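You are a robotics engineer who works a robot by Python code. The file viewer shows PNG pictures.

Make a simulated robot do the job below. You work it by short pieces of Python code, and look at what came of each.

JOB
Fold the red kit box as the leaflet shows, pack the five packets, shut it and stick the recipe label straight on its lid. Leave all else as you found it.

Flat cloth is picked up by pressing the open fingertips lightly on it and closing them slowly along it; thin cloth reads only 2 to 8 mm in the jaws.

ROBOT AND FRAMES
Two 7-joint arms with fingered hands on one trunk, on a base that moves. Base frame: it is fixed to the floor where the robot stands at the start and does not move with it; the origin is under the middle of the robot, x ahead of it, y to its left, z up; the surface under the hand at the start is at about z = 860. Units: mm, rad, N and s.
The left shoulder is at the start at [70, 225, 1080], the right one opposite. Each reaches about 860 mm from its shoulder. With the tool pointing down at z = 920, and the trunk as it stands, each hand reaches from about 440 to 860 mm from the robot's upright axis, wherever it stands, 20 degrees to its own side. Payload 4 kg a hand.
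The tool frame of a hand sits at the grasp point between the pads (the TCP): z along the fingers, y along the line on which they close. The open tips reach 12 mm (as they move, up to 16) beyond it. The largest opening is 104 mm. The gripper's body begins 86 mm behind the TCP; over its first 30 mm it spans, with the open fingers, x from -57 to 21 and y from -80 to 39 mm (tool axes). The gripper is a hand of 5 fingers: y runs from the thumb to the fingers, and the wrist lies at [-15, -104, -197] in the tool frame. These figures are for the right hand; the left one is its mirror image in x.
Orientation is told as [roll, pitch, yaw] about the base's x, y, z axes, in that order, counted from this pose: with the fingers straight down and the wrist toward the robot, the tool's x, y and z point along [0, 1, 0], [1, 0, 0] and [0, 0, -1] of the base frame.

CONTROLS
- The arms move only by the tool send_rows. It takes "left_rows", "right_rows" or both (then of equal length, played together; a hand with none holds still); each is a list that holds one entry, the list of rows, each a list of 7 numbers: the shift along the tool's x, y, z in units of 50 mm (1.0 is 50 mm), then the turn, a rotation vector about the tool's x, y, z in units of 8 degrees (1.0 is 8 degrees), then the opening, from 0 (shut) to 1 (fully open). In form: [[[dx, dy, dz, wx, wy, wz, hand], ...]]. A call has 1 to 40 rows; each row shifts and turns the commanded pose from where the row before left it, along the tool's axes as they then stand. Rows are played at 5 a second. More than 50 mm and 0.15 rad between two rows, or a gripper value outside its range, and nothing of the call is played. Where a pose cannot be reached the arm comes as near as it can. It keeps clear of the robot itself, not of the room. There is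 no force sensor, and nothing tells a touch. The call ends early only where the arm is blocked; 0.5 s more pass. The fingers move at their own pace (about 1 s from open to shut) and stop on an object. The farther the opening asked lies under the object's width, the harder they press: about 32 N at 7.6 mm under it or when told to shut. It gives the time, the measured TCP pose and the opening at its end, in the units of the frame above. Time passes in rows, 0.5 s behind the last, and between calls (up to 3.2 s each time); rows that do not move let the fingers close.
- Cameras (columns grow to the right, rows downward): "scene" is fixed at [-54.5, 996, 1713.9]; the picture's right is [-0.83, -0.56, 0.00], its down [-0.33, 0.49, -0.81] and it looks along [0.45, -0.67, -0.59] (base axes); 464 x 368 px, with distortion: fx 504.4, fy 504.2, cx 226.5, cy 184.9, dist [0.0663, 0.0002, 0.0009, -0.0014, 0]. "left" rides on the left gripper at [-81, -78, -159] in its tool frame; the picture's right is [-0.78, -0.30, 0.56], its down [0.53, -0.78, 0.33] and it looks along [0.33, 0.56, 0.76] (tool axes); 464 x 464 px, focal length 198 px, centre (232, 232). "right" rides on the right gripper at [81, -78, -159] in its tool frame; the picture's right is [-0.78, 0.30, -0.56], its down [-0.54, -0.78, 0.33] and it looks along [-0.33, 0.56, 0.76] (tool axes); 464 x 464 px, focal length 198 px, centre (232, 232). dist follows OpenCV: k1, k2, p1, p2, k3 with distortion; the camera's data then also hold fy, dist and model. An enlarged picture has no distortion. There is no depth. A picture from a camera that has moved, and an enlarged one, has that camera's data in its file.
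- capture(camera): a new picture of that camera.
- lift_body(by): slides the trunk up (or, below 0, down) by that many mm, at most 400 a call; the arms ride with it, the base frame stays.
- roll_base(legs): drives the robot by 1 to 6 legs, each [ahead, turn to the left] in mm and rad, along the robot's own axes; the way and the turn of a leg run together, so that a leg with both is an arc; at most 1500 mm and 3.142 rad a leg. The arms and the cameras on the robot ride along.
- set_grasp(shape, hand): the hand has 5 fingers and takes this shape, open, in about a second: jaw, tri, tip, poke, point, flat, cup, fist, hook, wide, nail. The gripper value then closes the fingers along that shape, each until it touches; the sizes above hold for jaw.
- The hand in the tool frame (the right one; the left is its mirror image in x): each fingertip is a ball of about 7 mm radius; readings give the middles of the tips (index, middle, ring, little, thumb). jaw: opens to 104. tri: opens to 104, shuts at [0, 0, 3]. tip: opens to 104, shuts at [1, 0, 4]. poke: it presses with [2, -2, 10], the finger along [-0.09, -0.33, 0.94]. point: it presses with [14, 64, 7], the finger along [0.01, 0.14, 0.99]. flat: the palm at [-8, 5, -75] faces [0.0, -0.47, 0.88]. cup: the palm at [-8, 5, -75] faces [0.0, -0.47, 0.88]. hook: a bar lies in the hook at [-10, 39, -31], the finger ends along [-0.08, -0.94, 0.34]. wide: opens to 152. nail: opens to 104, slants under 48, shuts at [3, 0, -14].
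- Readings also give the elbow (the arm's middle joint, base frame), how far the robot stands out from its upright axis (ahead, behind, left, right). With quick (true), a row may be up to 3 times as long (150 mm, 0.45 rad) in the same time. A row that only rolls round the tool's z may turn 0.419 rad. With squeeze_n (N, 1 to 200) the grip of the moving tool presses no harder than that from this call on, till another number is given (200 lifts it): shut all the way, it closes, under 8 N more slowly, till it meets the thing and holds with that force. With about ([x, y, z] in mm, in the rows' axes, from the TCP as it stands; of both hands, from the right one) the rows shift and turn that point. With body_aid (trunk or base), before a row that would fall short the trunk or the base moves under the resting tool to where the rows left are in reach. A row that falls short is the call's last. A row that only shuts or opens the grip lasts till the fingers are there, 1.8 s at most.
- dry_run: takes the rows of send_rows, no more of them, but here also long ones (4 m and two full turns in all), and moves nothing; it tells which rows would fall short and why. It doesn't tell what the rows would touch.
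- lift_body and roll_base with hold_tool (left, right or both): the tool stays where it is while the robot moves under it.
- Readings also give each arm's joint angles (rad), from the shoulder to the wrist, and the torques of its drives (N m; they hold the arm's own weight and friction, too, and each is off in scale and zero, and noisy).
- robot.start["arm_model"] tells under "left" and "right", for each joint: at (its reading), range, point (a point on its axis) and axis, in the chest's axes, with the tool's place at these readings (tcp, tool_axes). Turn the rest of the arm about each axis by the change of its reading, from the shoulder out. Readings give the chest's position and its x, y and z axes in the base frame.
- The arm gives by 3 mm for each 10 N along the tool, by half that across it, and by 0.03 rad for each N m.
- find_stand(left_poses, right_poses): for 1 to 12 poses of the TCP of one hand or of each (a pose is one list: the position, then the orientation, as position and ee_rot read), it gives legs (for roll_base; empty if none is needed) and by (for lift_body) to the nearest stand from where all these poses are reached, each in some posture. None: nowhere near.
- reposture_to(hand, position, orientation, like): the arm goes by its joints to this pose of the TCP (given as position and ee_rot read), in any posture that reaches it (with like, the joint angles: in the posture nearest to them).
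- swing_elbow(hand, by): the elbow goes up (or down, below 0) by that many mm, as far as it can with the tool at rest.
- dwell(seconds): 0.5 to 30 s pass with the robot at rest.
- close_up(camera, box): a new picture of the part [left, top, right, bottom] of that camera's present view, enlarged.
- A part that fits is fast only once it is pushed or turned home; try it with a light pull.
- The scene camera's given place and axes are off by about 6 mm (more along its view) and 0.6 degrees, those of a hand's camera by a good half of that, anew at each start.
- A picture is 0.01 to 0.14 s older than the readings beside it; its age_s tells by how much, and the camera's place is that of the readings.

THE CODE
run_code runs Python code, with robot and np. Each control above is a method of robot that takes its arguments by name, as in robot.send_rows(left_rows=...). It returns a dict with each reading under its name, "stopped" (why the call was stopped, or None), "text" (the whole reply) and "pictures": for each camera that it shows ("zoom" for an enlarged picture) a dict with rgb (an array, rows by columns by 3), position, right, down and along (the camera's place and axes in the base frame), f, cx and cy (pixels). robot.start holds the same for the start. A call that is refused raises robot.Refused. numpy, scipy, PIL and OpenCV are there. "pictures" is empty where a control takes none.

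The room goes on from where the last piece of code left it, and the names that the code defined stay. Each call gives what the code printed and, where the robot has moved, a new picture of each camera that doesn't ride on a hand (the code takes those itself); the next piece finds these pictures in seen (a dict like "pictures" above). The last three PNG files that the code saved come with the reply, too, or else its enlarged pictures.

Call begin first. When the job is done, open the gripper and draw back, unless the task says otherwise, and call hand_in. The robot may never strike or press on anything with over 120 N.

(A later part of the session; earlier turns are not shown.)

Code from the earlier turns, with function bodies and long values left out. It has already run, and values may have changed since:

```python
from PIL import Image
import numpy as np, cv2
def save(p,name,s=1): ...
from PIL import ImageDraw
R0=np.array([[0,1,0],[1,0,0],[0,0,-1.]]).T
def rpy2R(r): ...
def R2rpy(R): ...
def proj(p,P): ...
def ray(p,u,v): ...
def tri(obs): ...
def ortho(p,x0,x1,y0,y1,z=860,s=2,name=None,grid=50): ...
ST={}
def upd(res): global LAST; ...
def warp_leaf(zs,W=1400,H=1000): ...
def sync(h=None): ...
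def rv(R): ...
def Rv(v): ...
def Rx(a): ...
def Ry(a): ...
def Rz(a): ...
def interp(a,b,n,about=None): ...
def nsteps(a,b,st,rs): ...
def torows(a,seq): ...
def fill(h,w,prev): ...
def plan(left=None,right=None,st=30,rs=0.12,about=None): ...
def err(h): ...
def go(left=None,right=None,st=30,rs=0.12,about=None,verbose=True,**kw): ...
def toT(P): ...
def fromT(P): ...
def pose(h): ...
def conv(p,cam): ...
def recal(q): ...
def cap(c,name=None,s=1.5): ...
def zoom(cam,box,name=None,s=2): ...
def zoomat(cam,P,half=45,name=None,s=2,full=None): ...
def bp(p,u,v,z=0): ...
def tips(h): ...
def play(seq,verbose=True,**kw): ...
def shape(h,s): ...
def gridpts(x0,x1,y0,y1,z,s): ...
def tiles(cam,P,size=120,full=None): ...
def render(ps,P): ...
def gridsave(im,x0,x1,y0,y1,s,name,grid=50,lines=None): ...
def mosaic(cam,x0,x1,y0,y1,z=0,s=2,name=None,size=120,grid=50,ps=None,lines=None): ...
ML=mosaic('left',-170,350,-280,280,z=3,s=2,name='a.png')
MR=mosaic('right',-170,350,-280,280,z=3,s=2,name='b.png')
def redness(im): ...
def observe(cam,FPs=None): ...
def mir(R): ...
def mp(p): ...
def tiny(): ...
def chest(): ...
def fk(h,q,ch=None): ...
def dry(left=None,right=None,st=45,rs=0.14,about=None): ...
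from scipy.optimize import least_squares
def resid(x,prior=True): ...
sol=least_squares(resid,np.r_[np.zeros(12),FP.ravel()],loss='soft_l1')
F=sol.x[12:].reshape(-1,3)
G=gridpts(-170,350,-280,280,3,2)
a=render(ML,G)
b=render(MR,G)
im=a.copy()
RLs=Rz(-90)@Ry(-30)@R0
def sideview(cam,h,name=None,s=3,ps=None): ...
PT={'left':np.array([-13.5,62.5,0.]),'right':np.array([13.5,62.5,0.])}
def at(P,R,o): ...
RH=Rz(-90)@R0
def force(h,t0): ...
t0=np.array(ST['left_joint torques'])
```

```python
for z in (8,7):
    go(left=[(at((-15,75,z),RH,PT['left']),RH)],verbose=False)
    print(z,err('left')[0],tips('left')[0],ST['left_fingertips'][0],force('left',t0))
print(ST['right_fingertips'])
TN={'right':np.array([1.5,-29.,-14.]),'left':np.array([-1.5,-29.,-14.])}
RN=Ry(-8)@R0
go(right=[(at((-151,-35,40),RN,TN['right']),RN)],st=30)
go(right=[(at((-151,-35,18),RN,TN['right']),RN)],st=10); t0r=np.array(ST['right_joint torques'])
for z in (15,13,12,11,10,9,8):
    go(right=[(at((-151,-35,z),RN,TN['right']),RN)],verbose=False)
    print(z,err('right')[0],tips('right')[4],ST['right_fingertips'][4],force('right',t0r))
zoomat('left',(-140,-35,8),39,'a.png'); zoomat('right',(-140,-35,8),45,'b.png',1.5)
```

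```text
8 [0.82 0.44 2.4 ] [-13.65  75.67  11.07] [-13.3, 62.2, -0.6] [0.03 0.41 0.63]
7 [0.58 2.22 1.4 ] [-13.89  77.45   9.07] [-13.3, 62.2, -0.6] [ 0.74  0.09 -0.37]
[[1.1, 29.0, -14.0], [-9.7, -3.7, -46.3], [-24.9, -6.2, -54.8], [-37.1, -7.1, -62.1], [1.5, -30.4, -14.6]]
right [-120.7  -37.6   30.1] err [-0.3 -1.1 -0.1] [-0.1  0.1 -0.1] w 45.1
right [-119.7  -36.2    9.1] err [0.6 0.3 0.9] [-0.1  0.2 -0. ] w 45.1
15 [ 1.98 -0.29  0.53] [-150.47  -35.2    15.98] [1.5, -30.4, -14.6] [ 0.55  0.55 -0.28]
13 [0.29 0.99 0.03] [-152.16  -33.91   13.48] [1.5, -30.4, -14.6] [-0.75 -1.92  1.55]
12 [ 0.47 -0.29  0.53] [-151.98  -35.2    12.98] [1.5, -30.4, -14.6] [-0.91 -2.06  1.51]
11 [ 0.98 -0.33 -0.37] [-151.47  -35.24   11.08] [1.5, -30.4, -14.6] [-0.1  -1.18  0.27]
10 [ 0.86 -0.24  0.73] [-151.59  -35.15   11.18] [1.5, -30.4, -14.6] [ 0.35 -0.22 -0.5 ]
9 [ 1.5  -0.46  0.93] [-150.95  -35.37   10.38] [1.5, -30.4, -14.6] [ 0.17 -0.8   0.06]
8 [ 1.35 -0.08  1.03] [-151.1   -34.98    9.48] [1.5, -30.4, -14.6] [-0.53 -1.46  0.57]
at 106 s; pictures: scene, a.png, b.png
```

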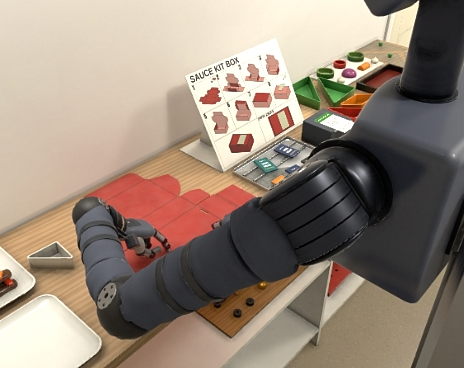

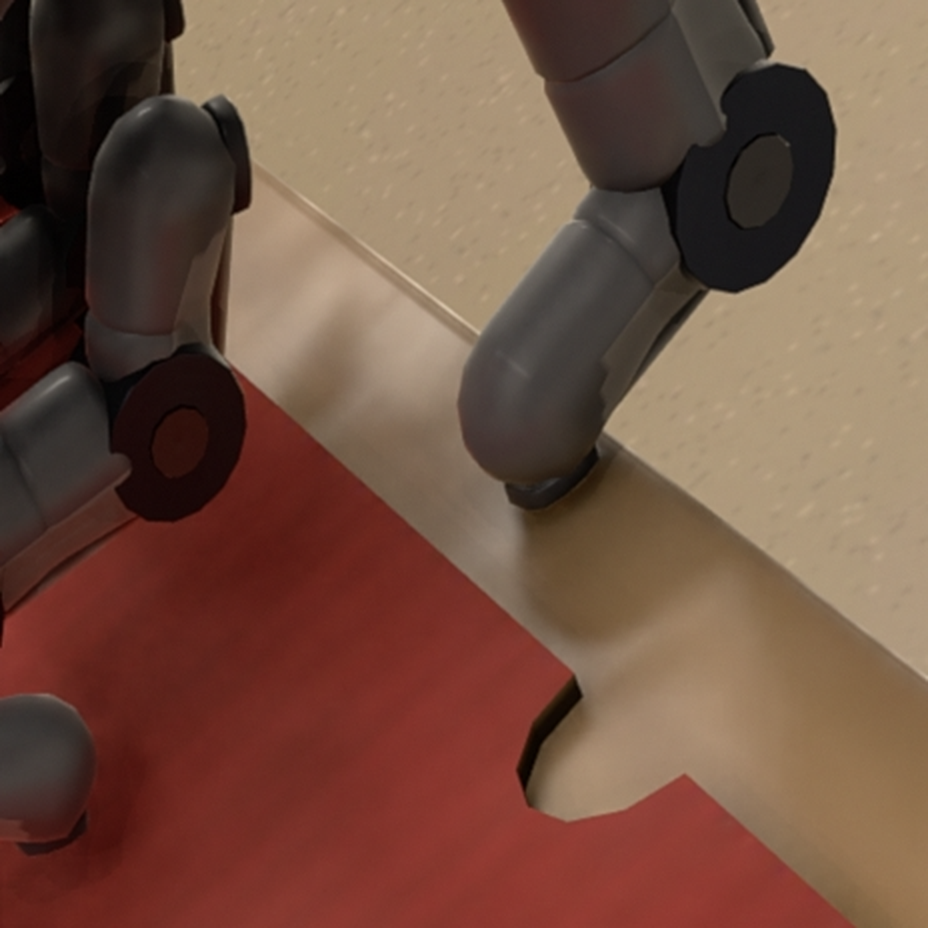

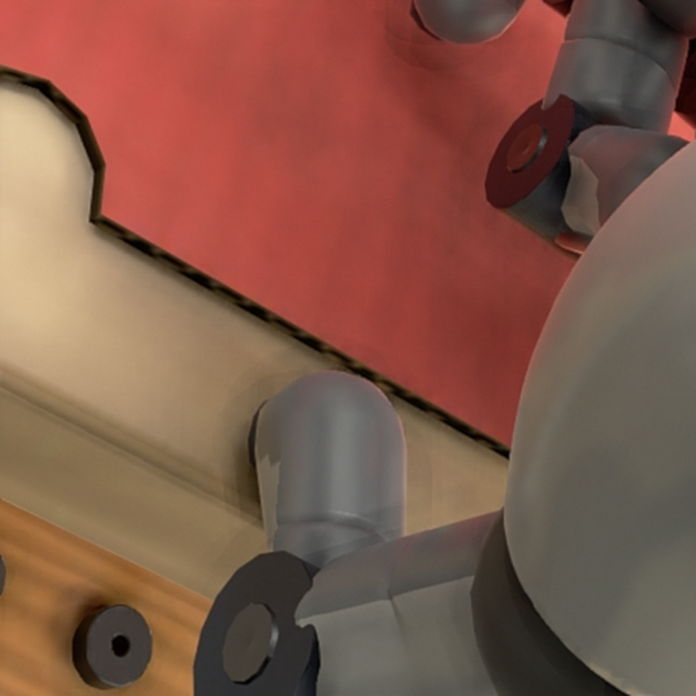

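```python
for z in (6,5,4,3):
    go(left=[(at((-15,75,z),RH,PT['left']),RH)],verbose=False)
    print(z,err('left')[0],tips('left')[0],ST['left_fingertips'][0],force('left',t0))
for z in (7,6,5):
    go(right=[(at((-151,-35,z),RN,TN['right']),RN)],verbose=False)
    print(z,err('right')[0],tips('right')[4],ST['right_fingertips'][4],force('right',t0r))
zoomat('right',(-15,75,12),39,'a.png',1.5); zoomat('left',(-145,-35,8),25,'b.png',1.5)
```

```text
6 [0.68 2.24 2.1 ] [-14.14  76.58   6.97] [-13.6, 63.1, 1.0] [-0.14  0.29  1.4 ]
5 [0.6  0.61 3.7 ] [-14.23  74.95   7.78] [-13.6, 63.1, 1.0] [-0.05  1.    3.59]
4 [0.51 0.5  4.4 ] [-14.31  74.84   7.6 ] [-13.6, 63.1, 1.0] [ 0.39 -0.27  4.06]
3 [-0.17  2.53  4.6 ] [-14.99  76.86   7.12] [-13.6, 63.1, 1.0] [0.27 1.09 5.15]
7 [ 0.51 -0.59 -0.07] [-151.94  -35.5     7.38] [1.5, -30.4, -14.6] [-0.46 -1.43  1.23]
6 [ 0.75 -0.16  0.63] [-151.69  -35.13    7.11] [1.5, -30.4, -14.6] [ 1.16  2.08 -0.37]
5 [ 0.61 -0.58  1.53] [-151.83  -35.49    7.01] [1.5, -30.4, -14.6] [-0.8  -1.04  4.14]
at 109 s; pictures: scene, a.png, b.png
```

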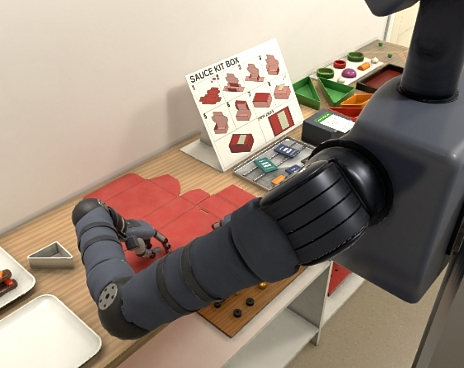

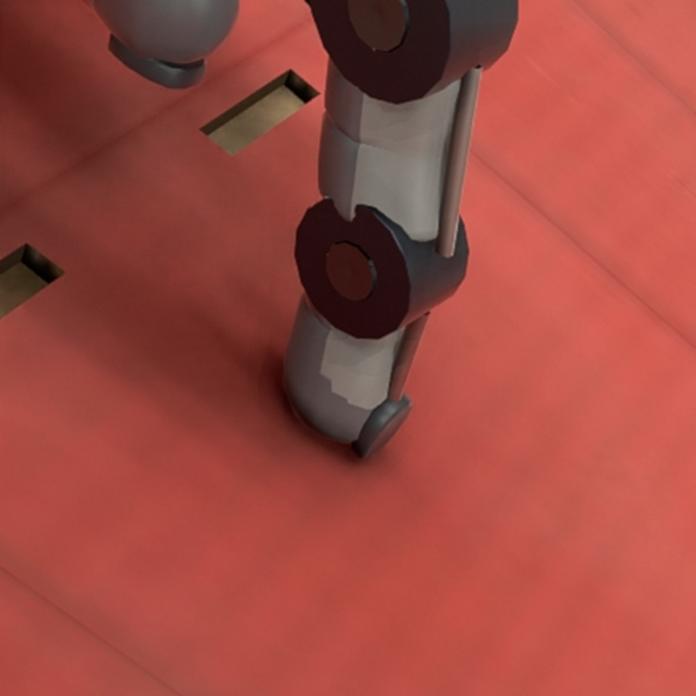

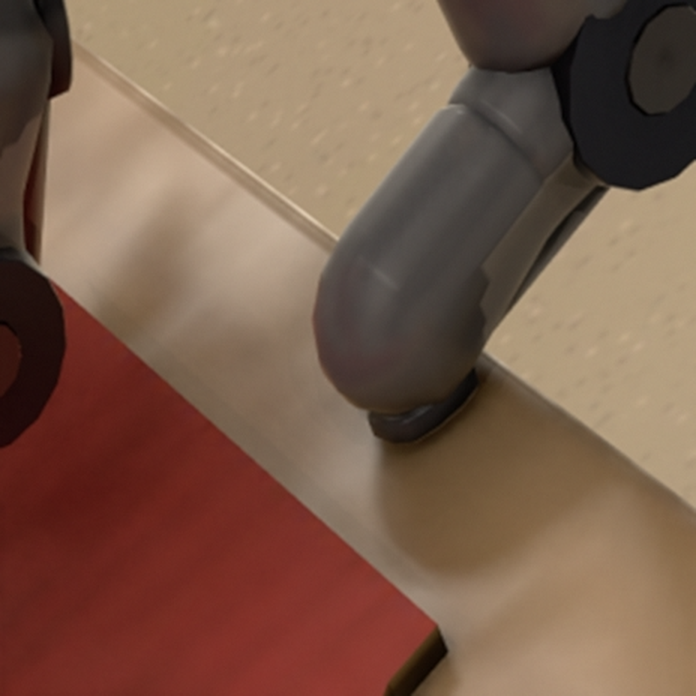

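```python
go(left=[(at((-15,75,1),RH,PT['left']),RH)],verbose=False); print(force('left',t0))
for x in (-146,-143,-141,-139,-137):
    go(right=[(at((x,-35,5.6),RN,TN['right']),RN)],verbose=False)
    print(x,err('right')[0],tips('right')[4],force('right',t0r))
zoomat('left',(-135,-35,8),30,'b.png',1.5)
```

```text
[1.1  1.31 5.9 ]
-146 [-0.1   0.5   1.33] [-148.28  -34.87    7.74] [-0.44  0.77  1.01]
-143 [ 0.57 -0.52  0.93] [-144.61  -35.89    7.34] [-2.18 -0.85  3.55]
-141 [-1.33  0.2   1.33] [-144.48  -35.17    7.81] [-2.73 -0.57  2.77]
-139 [-1.49 -0.66  1.93] [-142.76  -36.24    6.98] [-5.62 -1.43  3.91]
-137 [-0.77 -0.7   2.33] [-139.71  -36.87    9.44] [-5.38 -1.32  3.69]
at 113 s; pictures: scene, b.png
```

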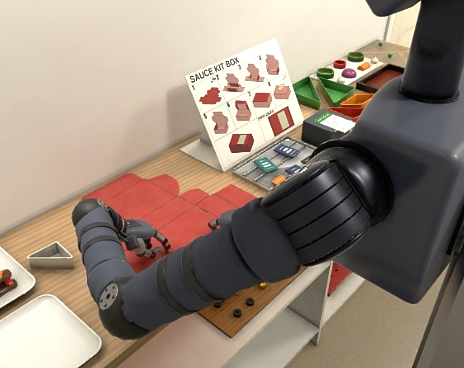

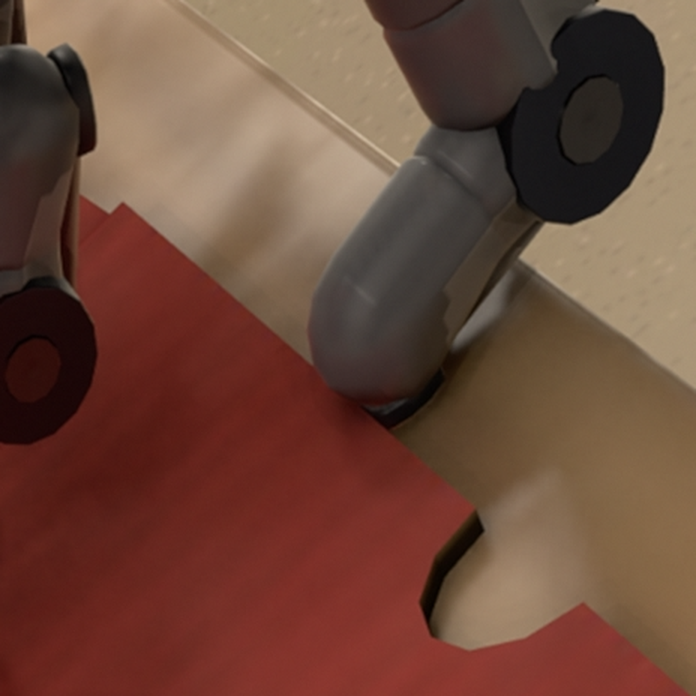

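```python
def arcF(a,r=67.5,h=5.6,y=-35,X0=-70.3):
    a=np.radians(a); return np.array([X0-r*np.cos(a)+(h-1)*np.sin(a),y,1+r*np.sin(a)+(h-1)*np.cos(a)])
go(right=[(at(arcF(a),RN,TN['right']),RN) for a in (2,4,7,10,14,18,22)])
print(force('right',t0r),force('left',t0))
cap('left','a.png'); zoomat('left',(-125,-35,30),39,'b.png',1.5)
```

```text
right [-99.9 -37.6  20.4] err [ 0.6 -1.1 -0.3] [-0.1  0.   0. ] w 44.6
[-2.86 -2.17  0.61] [ 2.23 -0.27  6.12]
at 114 s; pictures: scene, a.png, b.png
```

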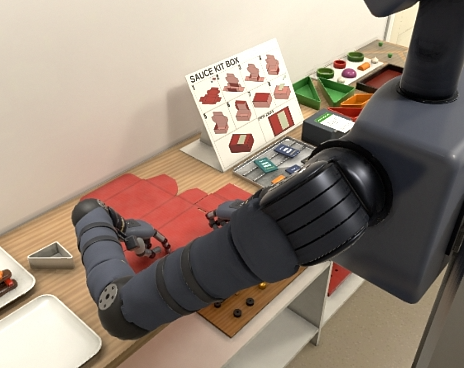

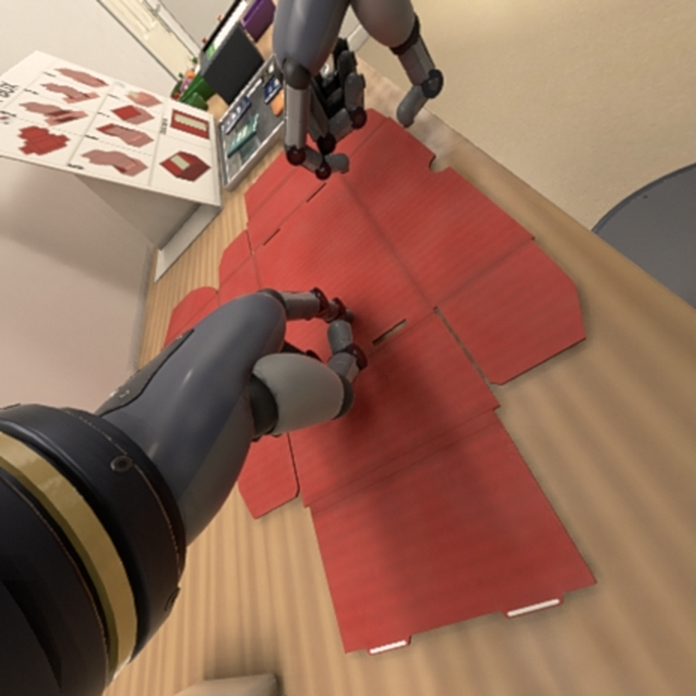

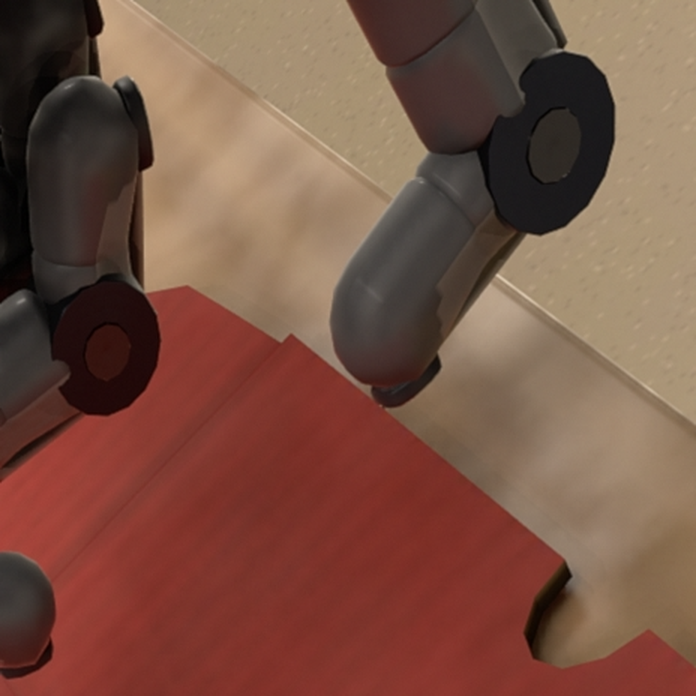

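```python
BX=dict(x=-3.3,y=5.3,z=1.0,yaw=-0.75,rx=0,ry=0,F=0,B=0,eFL=0,eFR=0,eBL=0,eBR=0,SL=0,SR=0,s1L=0,s1R=0,s2L=0,s2R=0,lid=0,dL=0,dR=0,tuck=0)
def H4(R=np.eye(3),t=(0,0,0)):
    M=np.eye(4);M[:3,:3]=R;M[:3,3]=t;return M
def hinge(p,ax,a):
    R=Rv(np.array(ax,float)*np.radians(a)); p=np.array([p[0],p[1],0.]); return H4(R,p-R@p)
POLY={'base':[(-66.7,-107.5),(66.7,-107.5),(66.7,107.5),(-66.7,107.5)],
 'F':[(-66.7,-105),(-133.3,-105),(-133.3,-10.5),(-126,-8),(-123,0),(-126,8),(-133.3,10.5),(-133.3,105),(-66.7,105)],
 'B':[(66.7,-105),(133.5,-105),(133.5,105),(66.7,105)],
 'lid':[(133.5,-97),(263,-97),(263,97),(133.5,97)],
 'tuck':[(263,-92),(303,-92),(317,-86),(323.5,-72),(323.5,72),(317,86),(303,92),(263,92)]}
for n,s in(('L',1),('R',-1)):
    POLY['eF'+n]=[(-68.7,105*s),(-68.7,163*s),(-73,167*s),(-114.5,167*s),(-128.5,142*s),(-131,105*s)]
    POLY['eB'+n]=[(68.7,105*s),(68.7,163*s),(73,167*s),(114.5,167*s),(128.5,142*s),(131,105*s)]
    POLY['S'+n]=[(-67.8,107.5*s),(-67.8,175*s),(67.8,175*s),(67.8,107.5*s)]
    POLY['s1'+n]=[(-63.7,175*s),(-63.7,181*s),(63.7,181*s),(63.7,175*s)]
    POLY['s2'+n]=[(-63.7,181*s),(-61,245.5*s),(-47,245.5*s),(-46,249*s),(-24,249*s),(-23,245.5*s),(23,245.5*s),(24,249*s),(46,249*s),(47,245.5*s),(61,245.5*s),(63.7,181*s)]
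    POLY['d'+n]=[(135.5,97*s),(138,110*s),(148,125*s),(165,140*s),(189,154.5*s),(235.5,154.5*s),(256,97*s)]
def frames(b):
    T={'base':H4(Rz(b['yaw'])@Rx(b['rx'])@Ry(b['ry']),(b['x'],b['y'],b['z']))}
    T['F']=T['base']@hinge((-66.7,0),(0,1,0),b['F']); T['B']=T['base']@hinge((66.7,0),(0,-1,0),b['B'])
    T['lid']=T['B']@hinge((133.5,0),(0,-1,0),b['lid']); T['tuck']=T['lid']@hinge((263,0),(0,-1,0),b['tuck'])
    for n,s in(('L',1),('R',-1)):
        T['eF'+n]=T['F']@hinge((0,105*s),(s,0,0),b['eF'+n]); T['eB'+n]=T['B']@hinge((0,105*s),(s,0,0),b['eB'+n])
        T['S'+n]=T['base']@hinge((0,107.5*s),(s,0,0),b['S'+n]); T['s1'+n]=T['S'+n]@hinge((0,175*s),(s,0,0),b['s1'+n]); T['s2'+n]=T['s1'+n]@hinge((0,181*s),(s,0,0),b['s2'+n])
        T['d'+n]=T['lid']@hinge((0,97*s),(s,0,0),b['d'+n])
    return T
def bpt(panel,q,b=None,**kw):
    b=dict(b or BX,**kw); q=list(q)+[0]*(3-len(q)); return (frames(b)[panel]@np.array(q+[1.]))[:3]
def polys(b,zo=0):
    T=frames(b); return {k:(np.array([[x,y,zo,1] for x,y in v])@T[k].T)[:,:3] for k,v in POLY.items()}
def overlay(p,name,b=None,s=2,only=None,pts=None):
    I=Image.fromarray(p['rgb']); I=I.resize((int(I.width*s),int(I.height*s)),Image.LANCZOS); D=ImageDraw.Draw(I,'RGBA')
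    for k,P in polys(b or BX).items():
        if only and k not in only: continue
        uv=proj(p,P)*s
        for i in range(len(uv)):
            a,c=uv[i],uv[(i+1)%len(uv)]
            if min(a[0],c[0])>-5000: D.line([tuple(a),tuple(c)],fill=(0,255,255,150))
    for P in pts or []:
        u,v=proj(p,P)*s; D.ellipse([u-3,v-3,u+3,v+3],outline=(255,255,0))
    I.save(name)
BX['F']=20
overlay(zoom('left',[150,50,420,320]),'a.png')
overlay(zoom('right',[0,140,290,430]),'b.png')
```

```text
at 114 s; pictures: a.png, b.png
```

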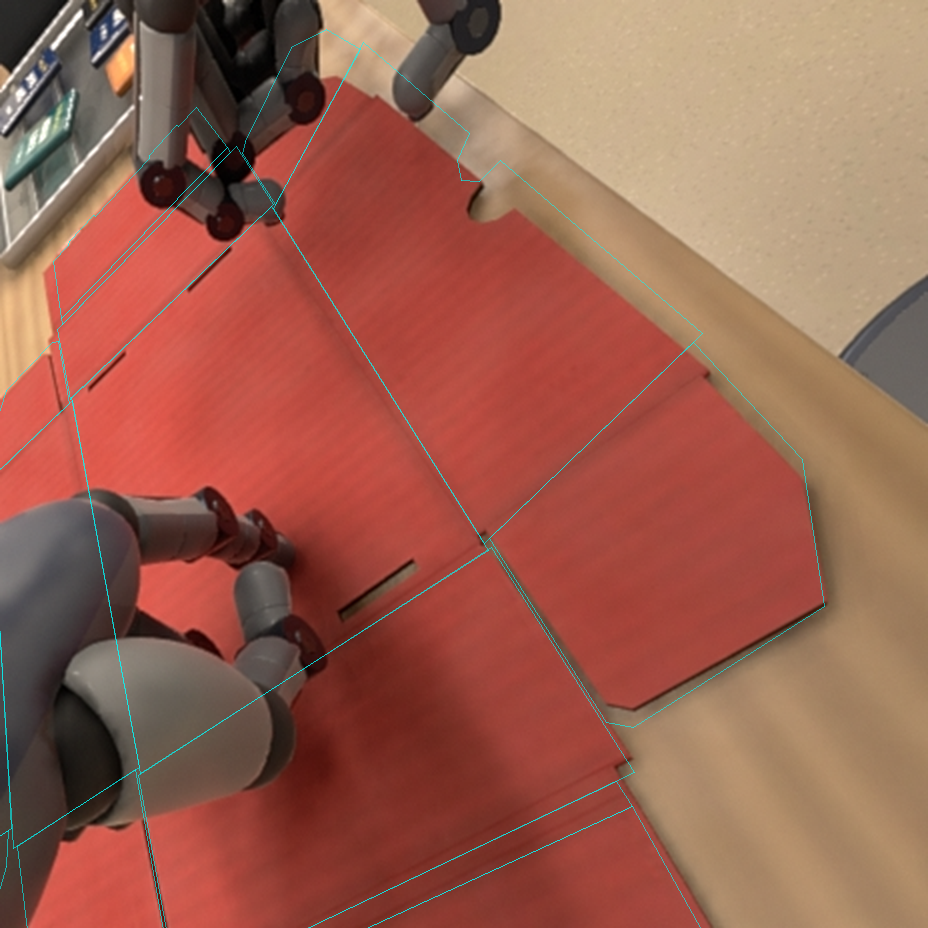

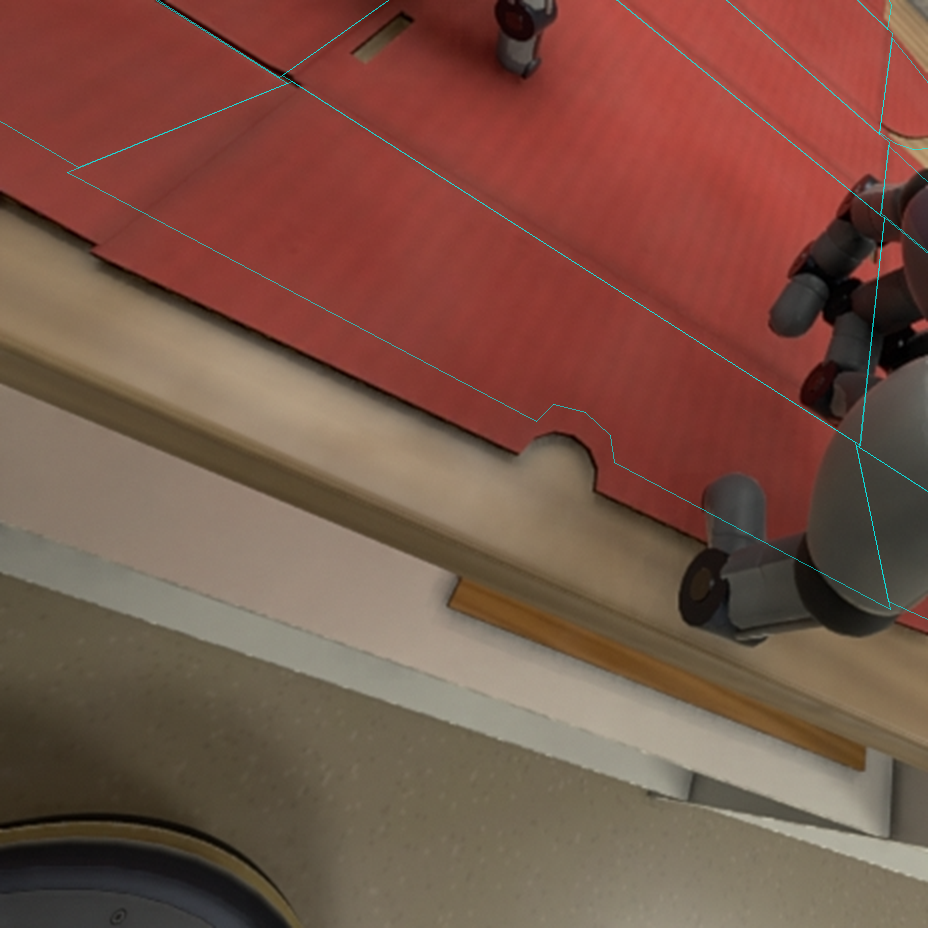

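```python
BX['F']=0
go(right=[((-90,0,110),R0)],st=30)
def sidez(cam,h,y0,y1,z0,z1,name,s=10,x=1.5):
    p,R=pose(h)
    ys=np.arange(y0,y1,1/s); zs=np.arange(z0,z1,1/s)
    Z,Y=np.meshgrid(zs,ys,indexing='ij'); P=np.stack([np.zeros_like(Y)+x,Y,Z],-1)@R.T+p
    im=render(tiles(cam,P,78),P); im=(255*(im/255.)**0.6).astype(np.uint8); I=Image.fromarray(im); D=ImageDraw.Draw(I,'RGBA')
    for y in range(int(y0//10*10),y1,10): D.line([((y-y0)*s,0),((y-y0)*s,I.height)],fill=(0,255,255,50)); D.text(((y-y0)*s+2,2),str(y),fill=(0,0,255))
    for z in range(int(z0//10*10),z1,10): D.line([(0,(z-z0)*s),(I.width,(z-z0)*s)],fill=(0,255,255,50)); D.text((2,(z-z0)*s),str(z),fill=(0,0,255))
    I.save(name)
sidez('left','right',-65,65,-35,10,'a.png',s=9); print(ST['right_fingertips'])
```

```text
right [-88.4   1.4 108.7] err [ 1.6  1.4 -1.3] [-0.3  0.  -0.3] w 44.6
[[1.1, 29.0, -14.0], [-9.7, -3.7, -46.3], [-24.9, -6.2, -54.8], [-37.1, -7.1, -62.1], [1.0, -30.2, -14.6]]
at 116 s; pictures: scene, a.png
```

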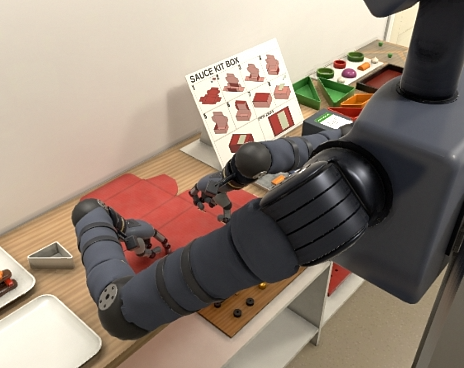

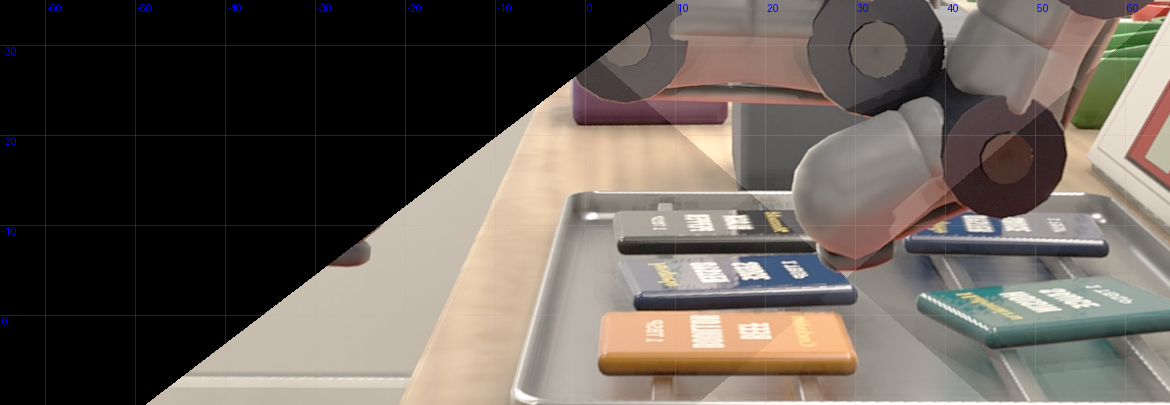

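```python
def resid2(x):
    return np.r_[resid(x),(x[12:].reshape(-1,3)[:,2].mean()-0.8)*np.ones(30)/0.3]
sol2=least_squares(resid2,sol.x,loss='soft_l1'); r=resid(sol2.x,False)*0.3; print('rms px',r.std(),np.median(abs(r))); print(sol2.x[:12].reshape(2,6))
F2=sol2.x[12:].reshape(-1,3); print((F2-F).mean(0),(F2-F).std(0))
BX['z']=-0.2
shape('right','point'); upd(robot.dwell(seconds=0.6))
RHr=mir(RH)
go(right=[(at((-15,-80,70),RHr,PT['right']),RHr)],st=30,rs=0.14)
go(right=[(at((-15,-65,15),RHr,PT['right']),RHr)],st=15); t0r=np.array(ST['right_joint torques'])
for z in (9,7,6,5,4):
    go(right=[(at((-15,-65,z),RHr,PT['right']),RHr)],verbose=False)
    print(z,err('right')[0],tips('right')[0],force('right',t0r))
print(force('left',t0))
overlay(cap('right'),'a.png',s=1.7)
```

```text
rms px 0.4570624568209748 0.24639829093311505
[[-3.61  2.07  3.79  1.77  3.06 11.67]
 [-3.32  0.94  8.49 -3.52  1.76 10.18]]
[ 0.22 -0.13 -2.48] [0.26 0.29 0.59]
right point 0.0 [[13.6, 66.9, -2.3], [-9.5, -7.9, -51.5], [-25.4, -11.3, -56.6], [-37.7, -10.7, -60.1], [19.1, 33.1, -27.3]] None
right [  -0.8 -142.3   71.1] err [0.7 0.2 1.1] [-0.2 -0.3 -0. ] w 96.0
right [  -1.1 -127.7   15.7] err [ 0.4 -0.2  0.7] [-0.2 -0.3 -0. ] w 96.0
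9 [-0.38 -0.39  0.  ] [-16.55 -66.26   9.02] [-1.36 -1.22  1.35]
7 [ 1.25 -1.28  2.  ] [-15.04 -67.18   9.12] [-0.5  -0.34  1.95]
6 [-0.21 -1.68  1.9 ] [-15.68 -66.72   8.25] [-1.09 -1.31  4.45]
5 [ 0.13 -1.94  2.5 ] [-15.1  -66.92   8.05] [-2.36 -4.03  7.21]
4 [-0.2   0.54  4.  ] [-15.92 -65.09   9.12] [-1.97 -1.95  7.73]
[0.27 0.1  7.3 ]
at 126 s; pictures: scene, a.png
```

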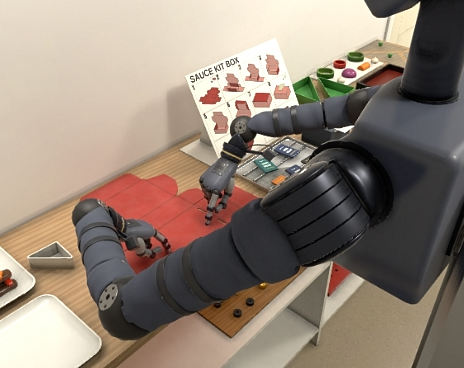

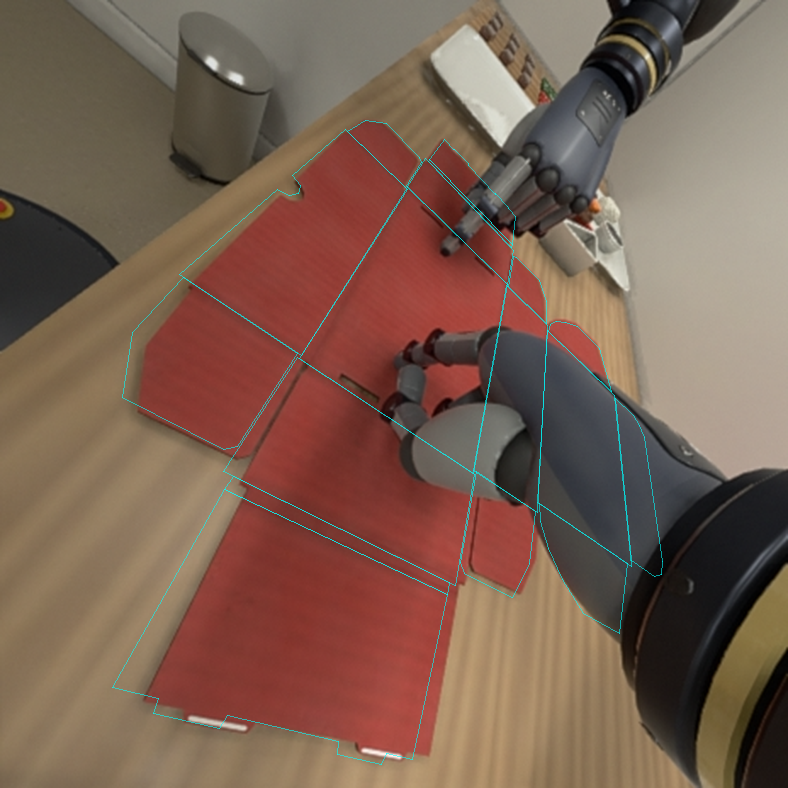

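```python
from scipy.ndimage import map_coordinates, gaussian_filter
HINGE_EDGE={'F':[8],'B':[3],'lid':[3],'tuck':[7]}
def free_edges(b):
    out=[]
    for k,v in POLY.items():
        n=len(v)
        for i in range(n):
            a,c=np.array(v[i],float),np.array(v[(i+1)%n],float); m=(a+c)/2; s='L' if m[1]>0 else 'R'
            cr=None
            if k=='base': continue
            if i==n-1: cr=k
            elif k=='F' and i in(0,7): cr='eF'+s
            elif k=='B' and i in(0,2): cr='eB'+s
            elif k=='B' and i==1: cr='lid'
            elif k=='lid' and i in(0,2): cr='d'+s
            elif k=='lid' and i==1: cr='tuck'
            elif k[0]=='S' and i==1: cr='s1'+k[-1]
            elif k[:2]=='s1' and i==1: cr='s2'+k[-1]
            if cr and (abs(b[cr])<35 or i!=n-1): continue
            L=np.linalg.norm(c-a); N=max(1,int(L/7))
            for t in (np.arange(N)+.5)/N: out.append((k,np.r_[a+(c-a)*t,0,1],np.r_[(c-a)/L,0,0]))
    return out
def inpoly(v,Q):
    v=np.array(v,float); x,y=Q[:,0],Q[:,1]; ins=np.zeros(len(Q),bool)
    for i in range(len(v)):
        a,c=v[i],v[(i+1)%len(v)]
        if a[1]!=c[1]: ins^=((a[1]>y)!=(c[1]>y))&(x<(c[0]-a[0])*(y-a[1])/(c[1]-a[1])+a[0])
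    return ins
def visible(T,o,P,ks):
    vis=np.ones(len(P),bool)
    for k,v in POLY.items():
        Mi=np.linalg.inv(T[k]); oo=Mi[:3,:3]@o+Mi[:3,3]; Q=P@Mi[:3,:3].T+Mi[:3,3]
        m=(np.sign(Q[:,2])!=np.sign(oo[2]))&(abs(Q[:,2])>1.5)&(ks!=k)
        t=oo[2]/(oo[2]-Q[:,2]+1e-9); X=oo+(Q-oo)*t[:,None]
        vis&=~(m&inpoly(v,X))
    return vis
def prep(p):
    if 'lab' not in p:
        f=p['rgb'].astype(np.float32); r,g=f[...,0],f[...,1]
        p['red']=gaussian_filter(np.clip(((r-g)/(r+g+1)-0.18)/0.16,0,1),0.7); p['lab']=gaussian_filter(np.log(r+8),0.7)
def fit(ps,keys,rs=(12,7,4,2.5,2.5),b=None,only=None,quiet=False):
    b=BX if b is None else b
    for p in ps: prep(p)
    for rad in rs:
        E=[e for e in free_edges(b) if not only or e[0] in only]; ks=np.array([e[0] for e in E]); A=np.array([e[1] for e in E]); Dv=np.array([e[2] for e in E])
        def world(T,V): return np.einsum('nij,nj->ni',np.array([T[k] for k in ks]),V)[:,:3]
        T=frames(b); P=world(T,A); D=world(T,Dv); M=[]
        for p in ps:
            uv=proj(p,P); t=proj(p,P+D)-uv; n=np.stack([-t[:,1],t[:,0]],1); n/=np.linalg.norm(n,axis=1)[:,None]+1e-9
            H,W=p['red'].shape; sc=p['f']/np.maximum((P-p['position'])@p['along'],1)
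            ok=(uv[:,0]>3)&(uv[:,1]>3)&(uv[:,0]<W-3)&(uv[:,1]<H-3)&visible(T,p['position'],P,ks)
            s=np.linspace(-1,1,41)[None]*np.maximum(rad*sc,2.5)[:,None]
            q=uv[:,None]+s[...,None]*n[:,None]-0.5
            def smp(im,d): return map_coordinates(im,[q[...,1]+d*n[:,None,1],q[...,0]+d*n[:,None,0]],order=1,mode='nearest')
            r1,r2,l1,l2=smp(p['red'],1.5),smp(p['red'],-1.5),smp(p['lab'],1.5),smp(p['lab'],-1.5)
            g=(abs(r1-r2)+1.5*np.minimum(abs(l1-l2),0.5)*np.minimum(r1,r2))*(1-0.35*np.linspace(-1,1,41)**2)
            j=g.argmax(1); ii=np.arange(len(j)); gm=g[ii,j]; ok&=(gm>0.12)&(j>0)&(j<40)
            M.append((p,ok,uv+s[ii,j][:,None]*n,n,sc,np.minimum(gm,0.5)*2))
        x0=np.array([b[k] for k in keys],float)
        def f(x):
            P=world(frames(dict(b,**dict(zip(keys,x)))),A)
            return np.concatenate([(((proj(p,P)-tg)*n).sum(1)/sc*w)[ok] for p,ok,tg,n,sc,w in M]+[(x-x0)*0.03])
        r=least_squares(f,x0,loss='cauchy',f_scale=max(0.7,rad/5),max_nfev=15)
        for k,v in zip(keys,r.x): b[k]=float(v)
    if not quiet: print({k:round(b[k],1) for k in keys},'n',len(r.fun),'med',np.median(abs(r.fun)).round(2))
def both(name=None,s=1.5):
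    return [cap('left'),cap('right')]
def show(ps,name='a.png',s=1.4,**kw):
    ims=[]
    for p in ps: overlay(p,'_tmp.jpg',s=s,**kw); ims.append(Image.open('_tmp.jpg').copy())
    I=Image.new('RGB',(sum(i.width for i in ims),max(i.height for i in ims))); x=0
    for i in ims: I.paste(i,(x,0)); x+=i.width
    I.save(name)
ps=both(); fit(ps,['x','y','yaw'])
go(left=[(at((-65,75,3),RH,PT['left']),RH)],right=[(at((-68,-65,5),RHr,PT['right']),RHr)],st=5)
BX['x']-=50; ps=both(); fit(ps,['x','y','yaw'],rs=(20,12,7,4,2.5)); show(ps)
```

```text
{'x': 0.6, 'y': 5.6, 'yaw': 0.7} n 466 med 0.71
left [-48.5 135.8   8.1] err [ 3.  -1.7  5.1] [-0.5 -0.2  0.3] w 95.9
right [ -52.3 -128.2    7.3] err [ 2.2 -0.7  2.3] [ 0.6 -0.3 -0.2] w 96.2
{'x': -22.8, 'y': 4.6, 'yaw': 0.5} n 479 med 0.74
at 129 s; pictures: scene, a.png
```

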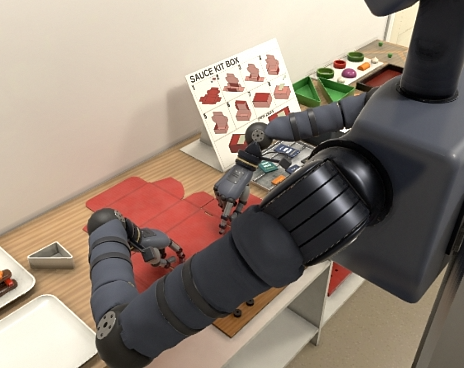

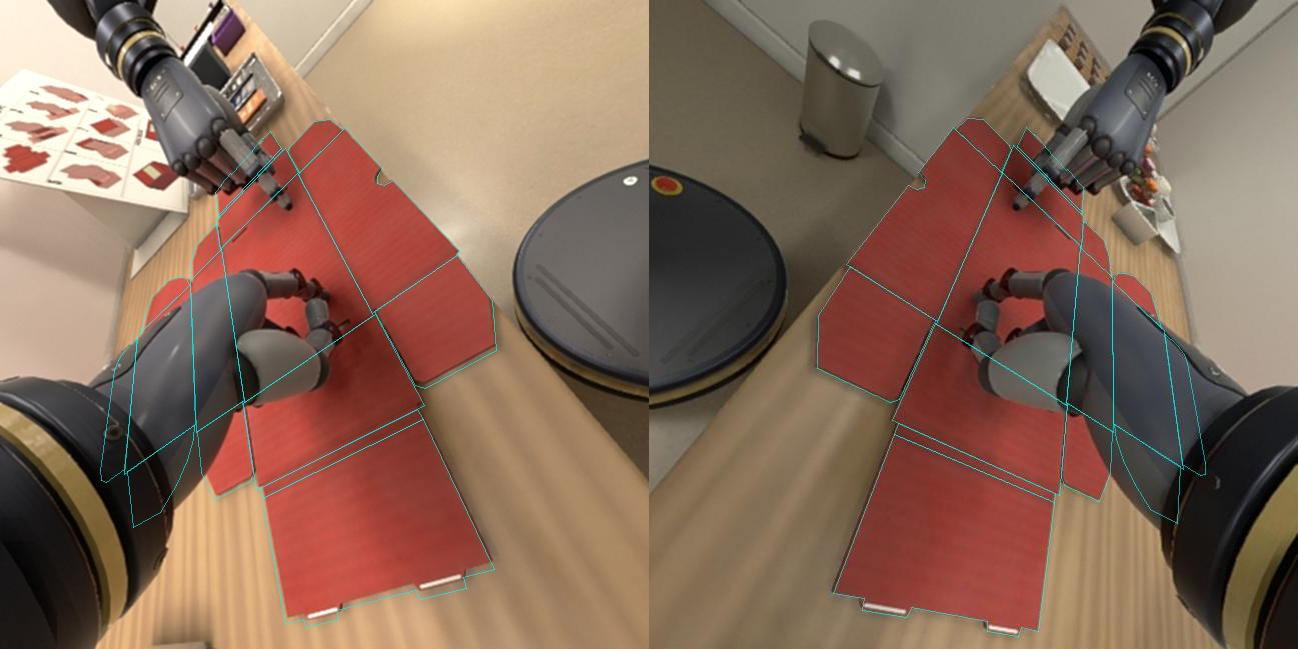

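```python
def two(xl,zl,xr,zr,yl=75,yr=-65,**kw):
    return go(left=[(at((xl,yl,zl),RH,PT['left']),RH)],right=[(at((xr,yr,zr),RHr,PT['right']),RHr)],**kw)
two(-62,20,-65,20,verbose=False); two(5,20,5,20,verbose=False); two(5,2,5,4.5,st=8,verbose=False)
two(-40,2,-43,4.5,st=10)
print(force('left',t0),force('right',t0r))
BX['x']-=25; ps=both(); fit(ps,['x','y','yaw'],rs=(20,12,7,4,2.5)); tiny()
```

```text
left [-25.6 137.7   6.9] err [0.9 0.2 4.9] [-0.5 -0.2  0.4] w 0.0
right [ -27.3 -127.5    6.6] err [2.2 0.  2.1] [ 0.4 -0.3 -0.4] w 0.2
[ 1.82 -0.07  6.47] [1.63 0.07 5.93]
{'x': -39.5, 'y': 5.4, 'yaw': -0.1} n 478 med 0.78
at 133 s; pictures: scene, t.png
```

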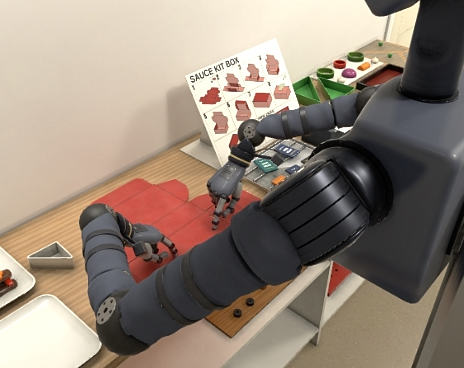

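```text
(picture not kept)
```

```python
two(-40,20,-43,20,verbose=False); two(-10,20,-10,20,verbose=False); two(-10,2,-10,4.5,st=8,verbose=False)
two(-42,2,-42,4.5,st=10,verbose=False)
go(right=[(at((-42,-65,60),RHr,PT['right']),RHr)],left=[(at((-42,75,0),RH,PT['left']),RH)],verbose=False)
BX['x']-=12; ps=both(); fit(ps,['x','y','yaw'])
RP=Rz(20)@Ry(-65)@R0
w=[(at((-150,-65,110),Rz(45)@Ry(-30)@R0,PT['right']),Rz(45)@Ry(-30)@R0),(at((-225,-45,70),RP,PT['right']),RP),(at((-215,-35,-32),RP,PT['right']),RP),(at((-168,-30,-32),RP,PT['right']),RP)]
t=dry(right=w); print(t)
if t=='ok':
    go(right=w[:3],st=35,rs=0.14); print(ST['right_joint angles'],toT(ST['right_elbow']))
    ps=both(); fit(ps,['x','y','yaw']); show(ps)
```

```text
{'x': -46.6, 'y': 6.3, 'yaw': -0.0} n 478 med 0.61
ok
right [-234.5  -56.9  -86.6] err [ 0.7 -0.2  2. ] [ 0.1 -0.4  0. ] w 0.1
[-0.407, 0.037, -0.34, 1.033, -0.047, 1.147, -0.077] [-588.68 -227.95  160.7 ]
{'x': -46.1, 'y': 3.2, 'yaw': 0.4} n 318 med 0.55
at 142 s; pictures: scene, a.png
```

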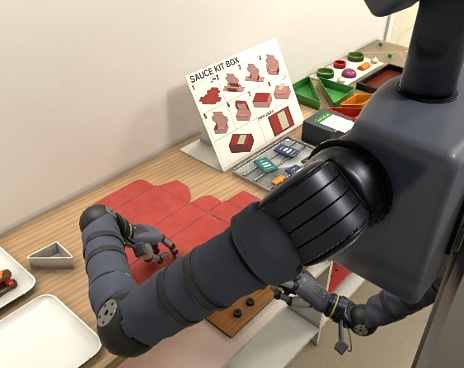

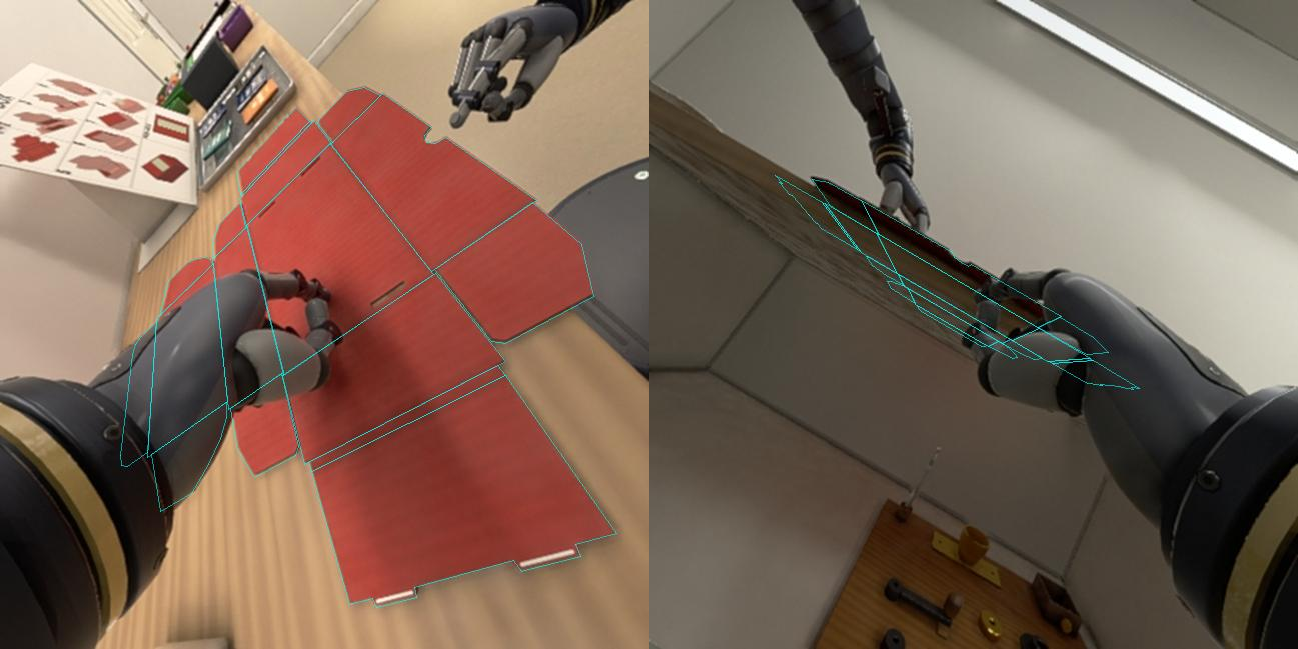

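```python
BX.update(x=-46.4,y=5.5,yaw=0.1)
def wF(a,r=53,n=8,y=-30,pitch=None):
    R=Rz(20)@Ry(-65+max(0,a-30)*0.25 if pitch is None else pitch)@R0
    return (at(bpt('F',(-66.7-r,y,-n),F=a),R,PT['right']),R)
go(right=[(at((-167,-25,-30),RP,PT['right']),RP)],st=15,verbose=False); t0r=np.array(ST['right_joint torques'])
for a in (0,10,20,30,45):
    go(right=[wF(a)],st=5,verbose=False); print(a,err('right')[0],force('right',t0r),force('left',t0))
BX['F']=48; p=cap('left'); fit([p],['x','y','yaw','F'],rs=(15,10,6,3,2.5)); show([p,cap('right')])
```

```text
0 [ 0.76 -2.11  0.84] [-2.17 -2.38 -0.04] [ 1.2  -1.77  8.81]
10 [ 1.12 -1.13 -0.78] [-0.16 -0.33 -2.7 ] [ 2.09 -2.57  7.17]
20 [ 0.83 -0.02 -0.47] [ 1.85  0.07 -4.41] [ 1.82 -1.45  8.85]
30 [ 0.09 -0.68 -0.23] [ 0.77 -0.48 -5.24] [ 0.65  0.04 12.95]
45 [-2.28 -1.33 -0.92] [-0.65 -2.45 -5.78] [ 1.9  -0.41 14.36]
{'x': -48.6, 'y': 1.2, 'yaw': 0.2, 'F': 33.5} n 187 med 0.52
at 148 s; pictures: scene, a.png
```

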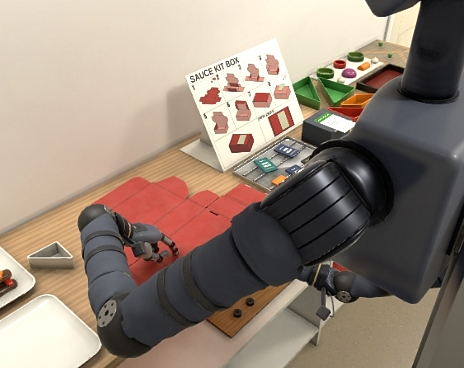

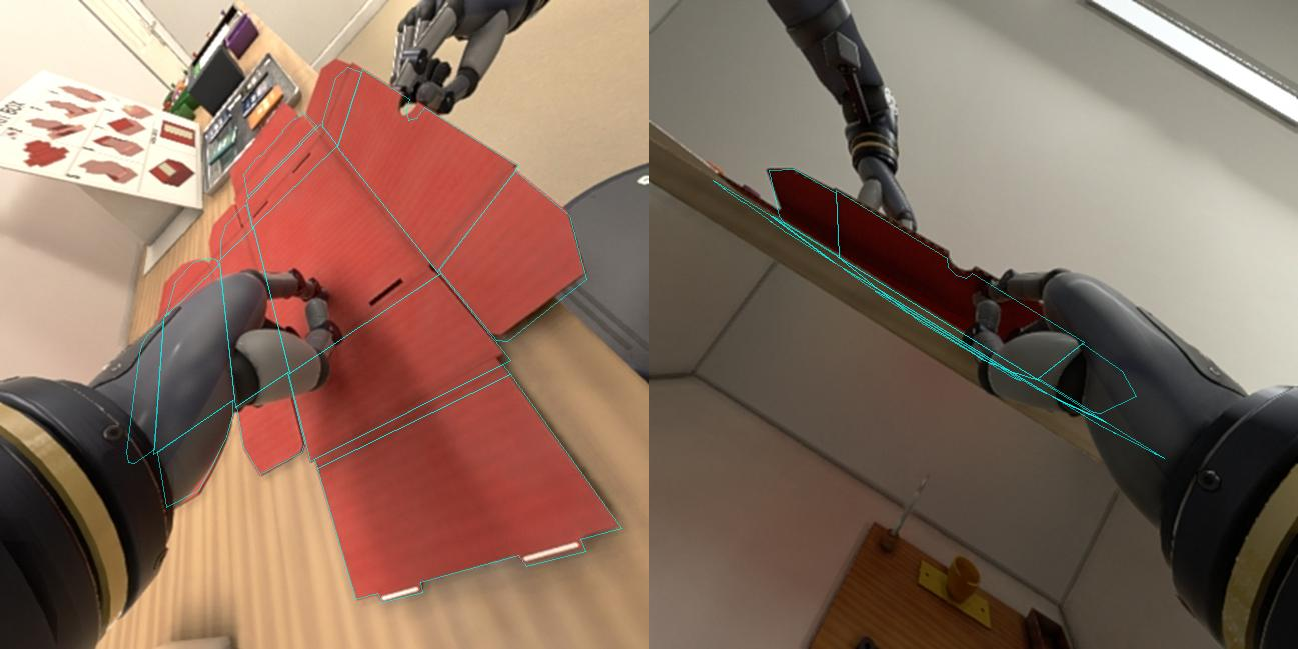

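```python
b=dict(BX); fit([p],['x','y','yaw','F','z','rx','ry'],b=b)
BX.update(x=-46.4,y=5.5,yaw=0.1)
go(right=[wF(30),wF(10),wF(-5,r=56)],st=8,verbose=False); print(force('right',t0r),force('left',t0))
BX['F']=15; p=cap('left'); fit([p],['x','y','yaw','F'],rs=(15,10,6,3,2.5)); show([p,cap('right')])
```

```text
{'x': -43.4, 'y': 1.6, 'yaw': 1.5, 'F': 29.1, 'z': 8.5, 'rx': -2.4, 'ry': 1.2} n 282 med 0.6
[ 0.03 -0.22 -0.65] [ 1.05 -2.34  7.08]
{'x': -47.1, 'y': 4.0, 'yaw': -0.0, 'F': 5.9} n 270 med 0.55
at 150 s; pictures: scene, a.png
```

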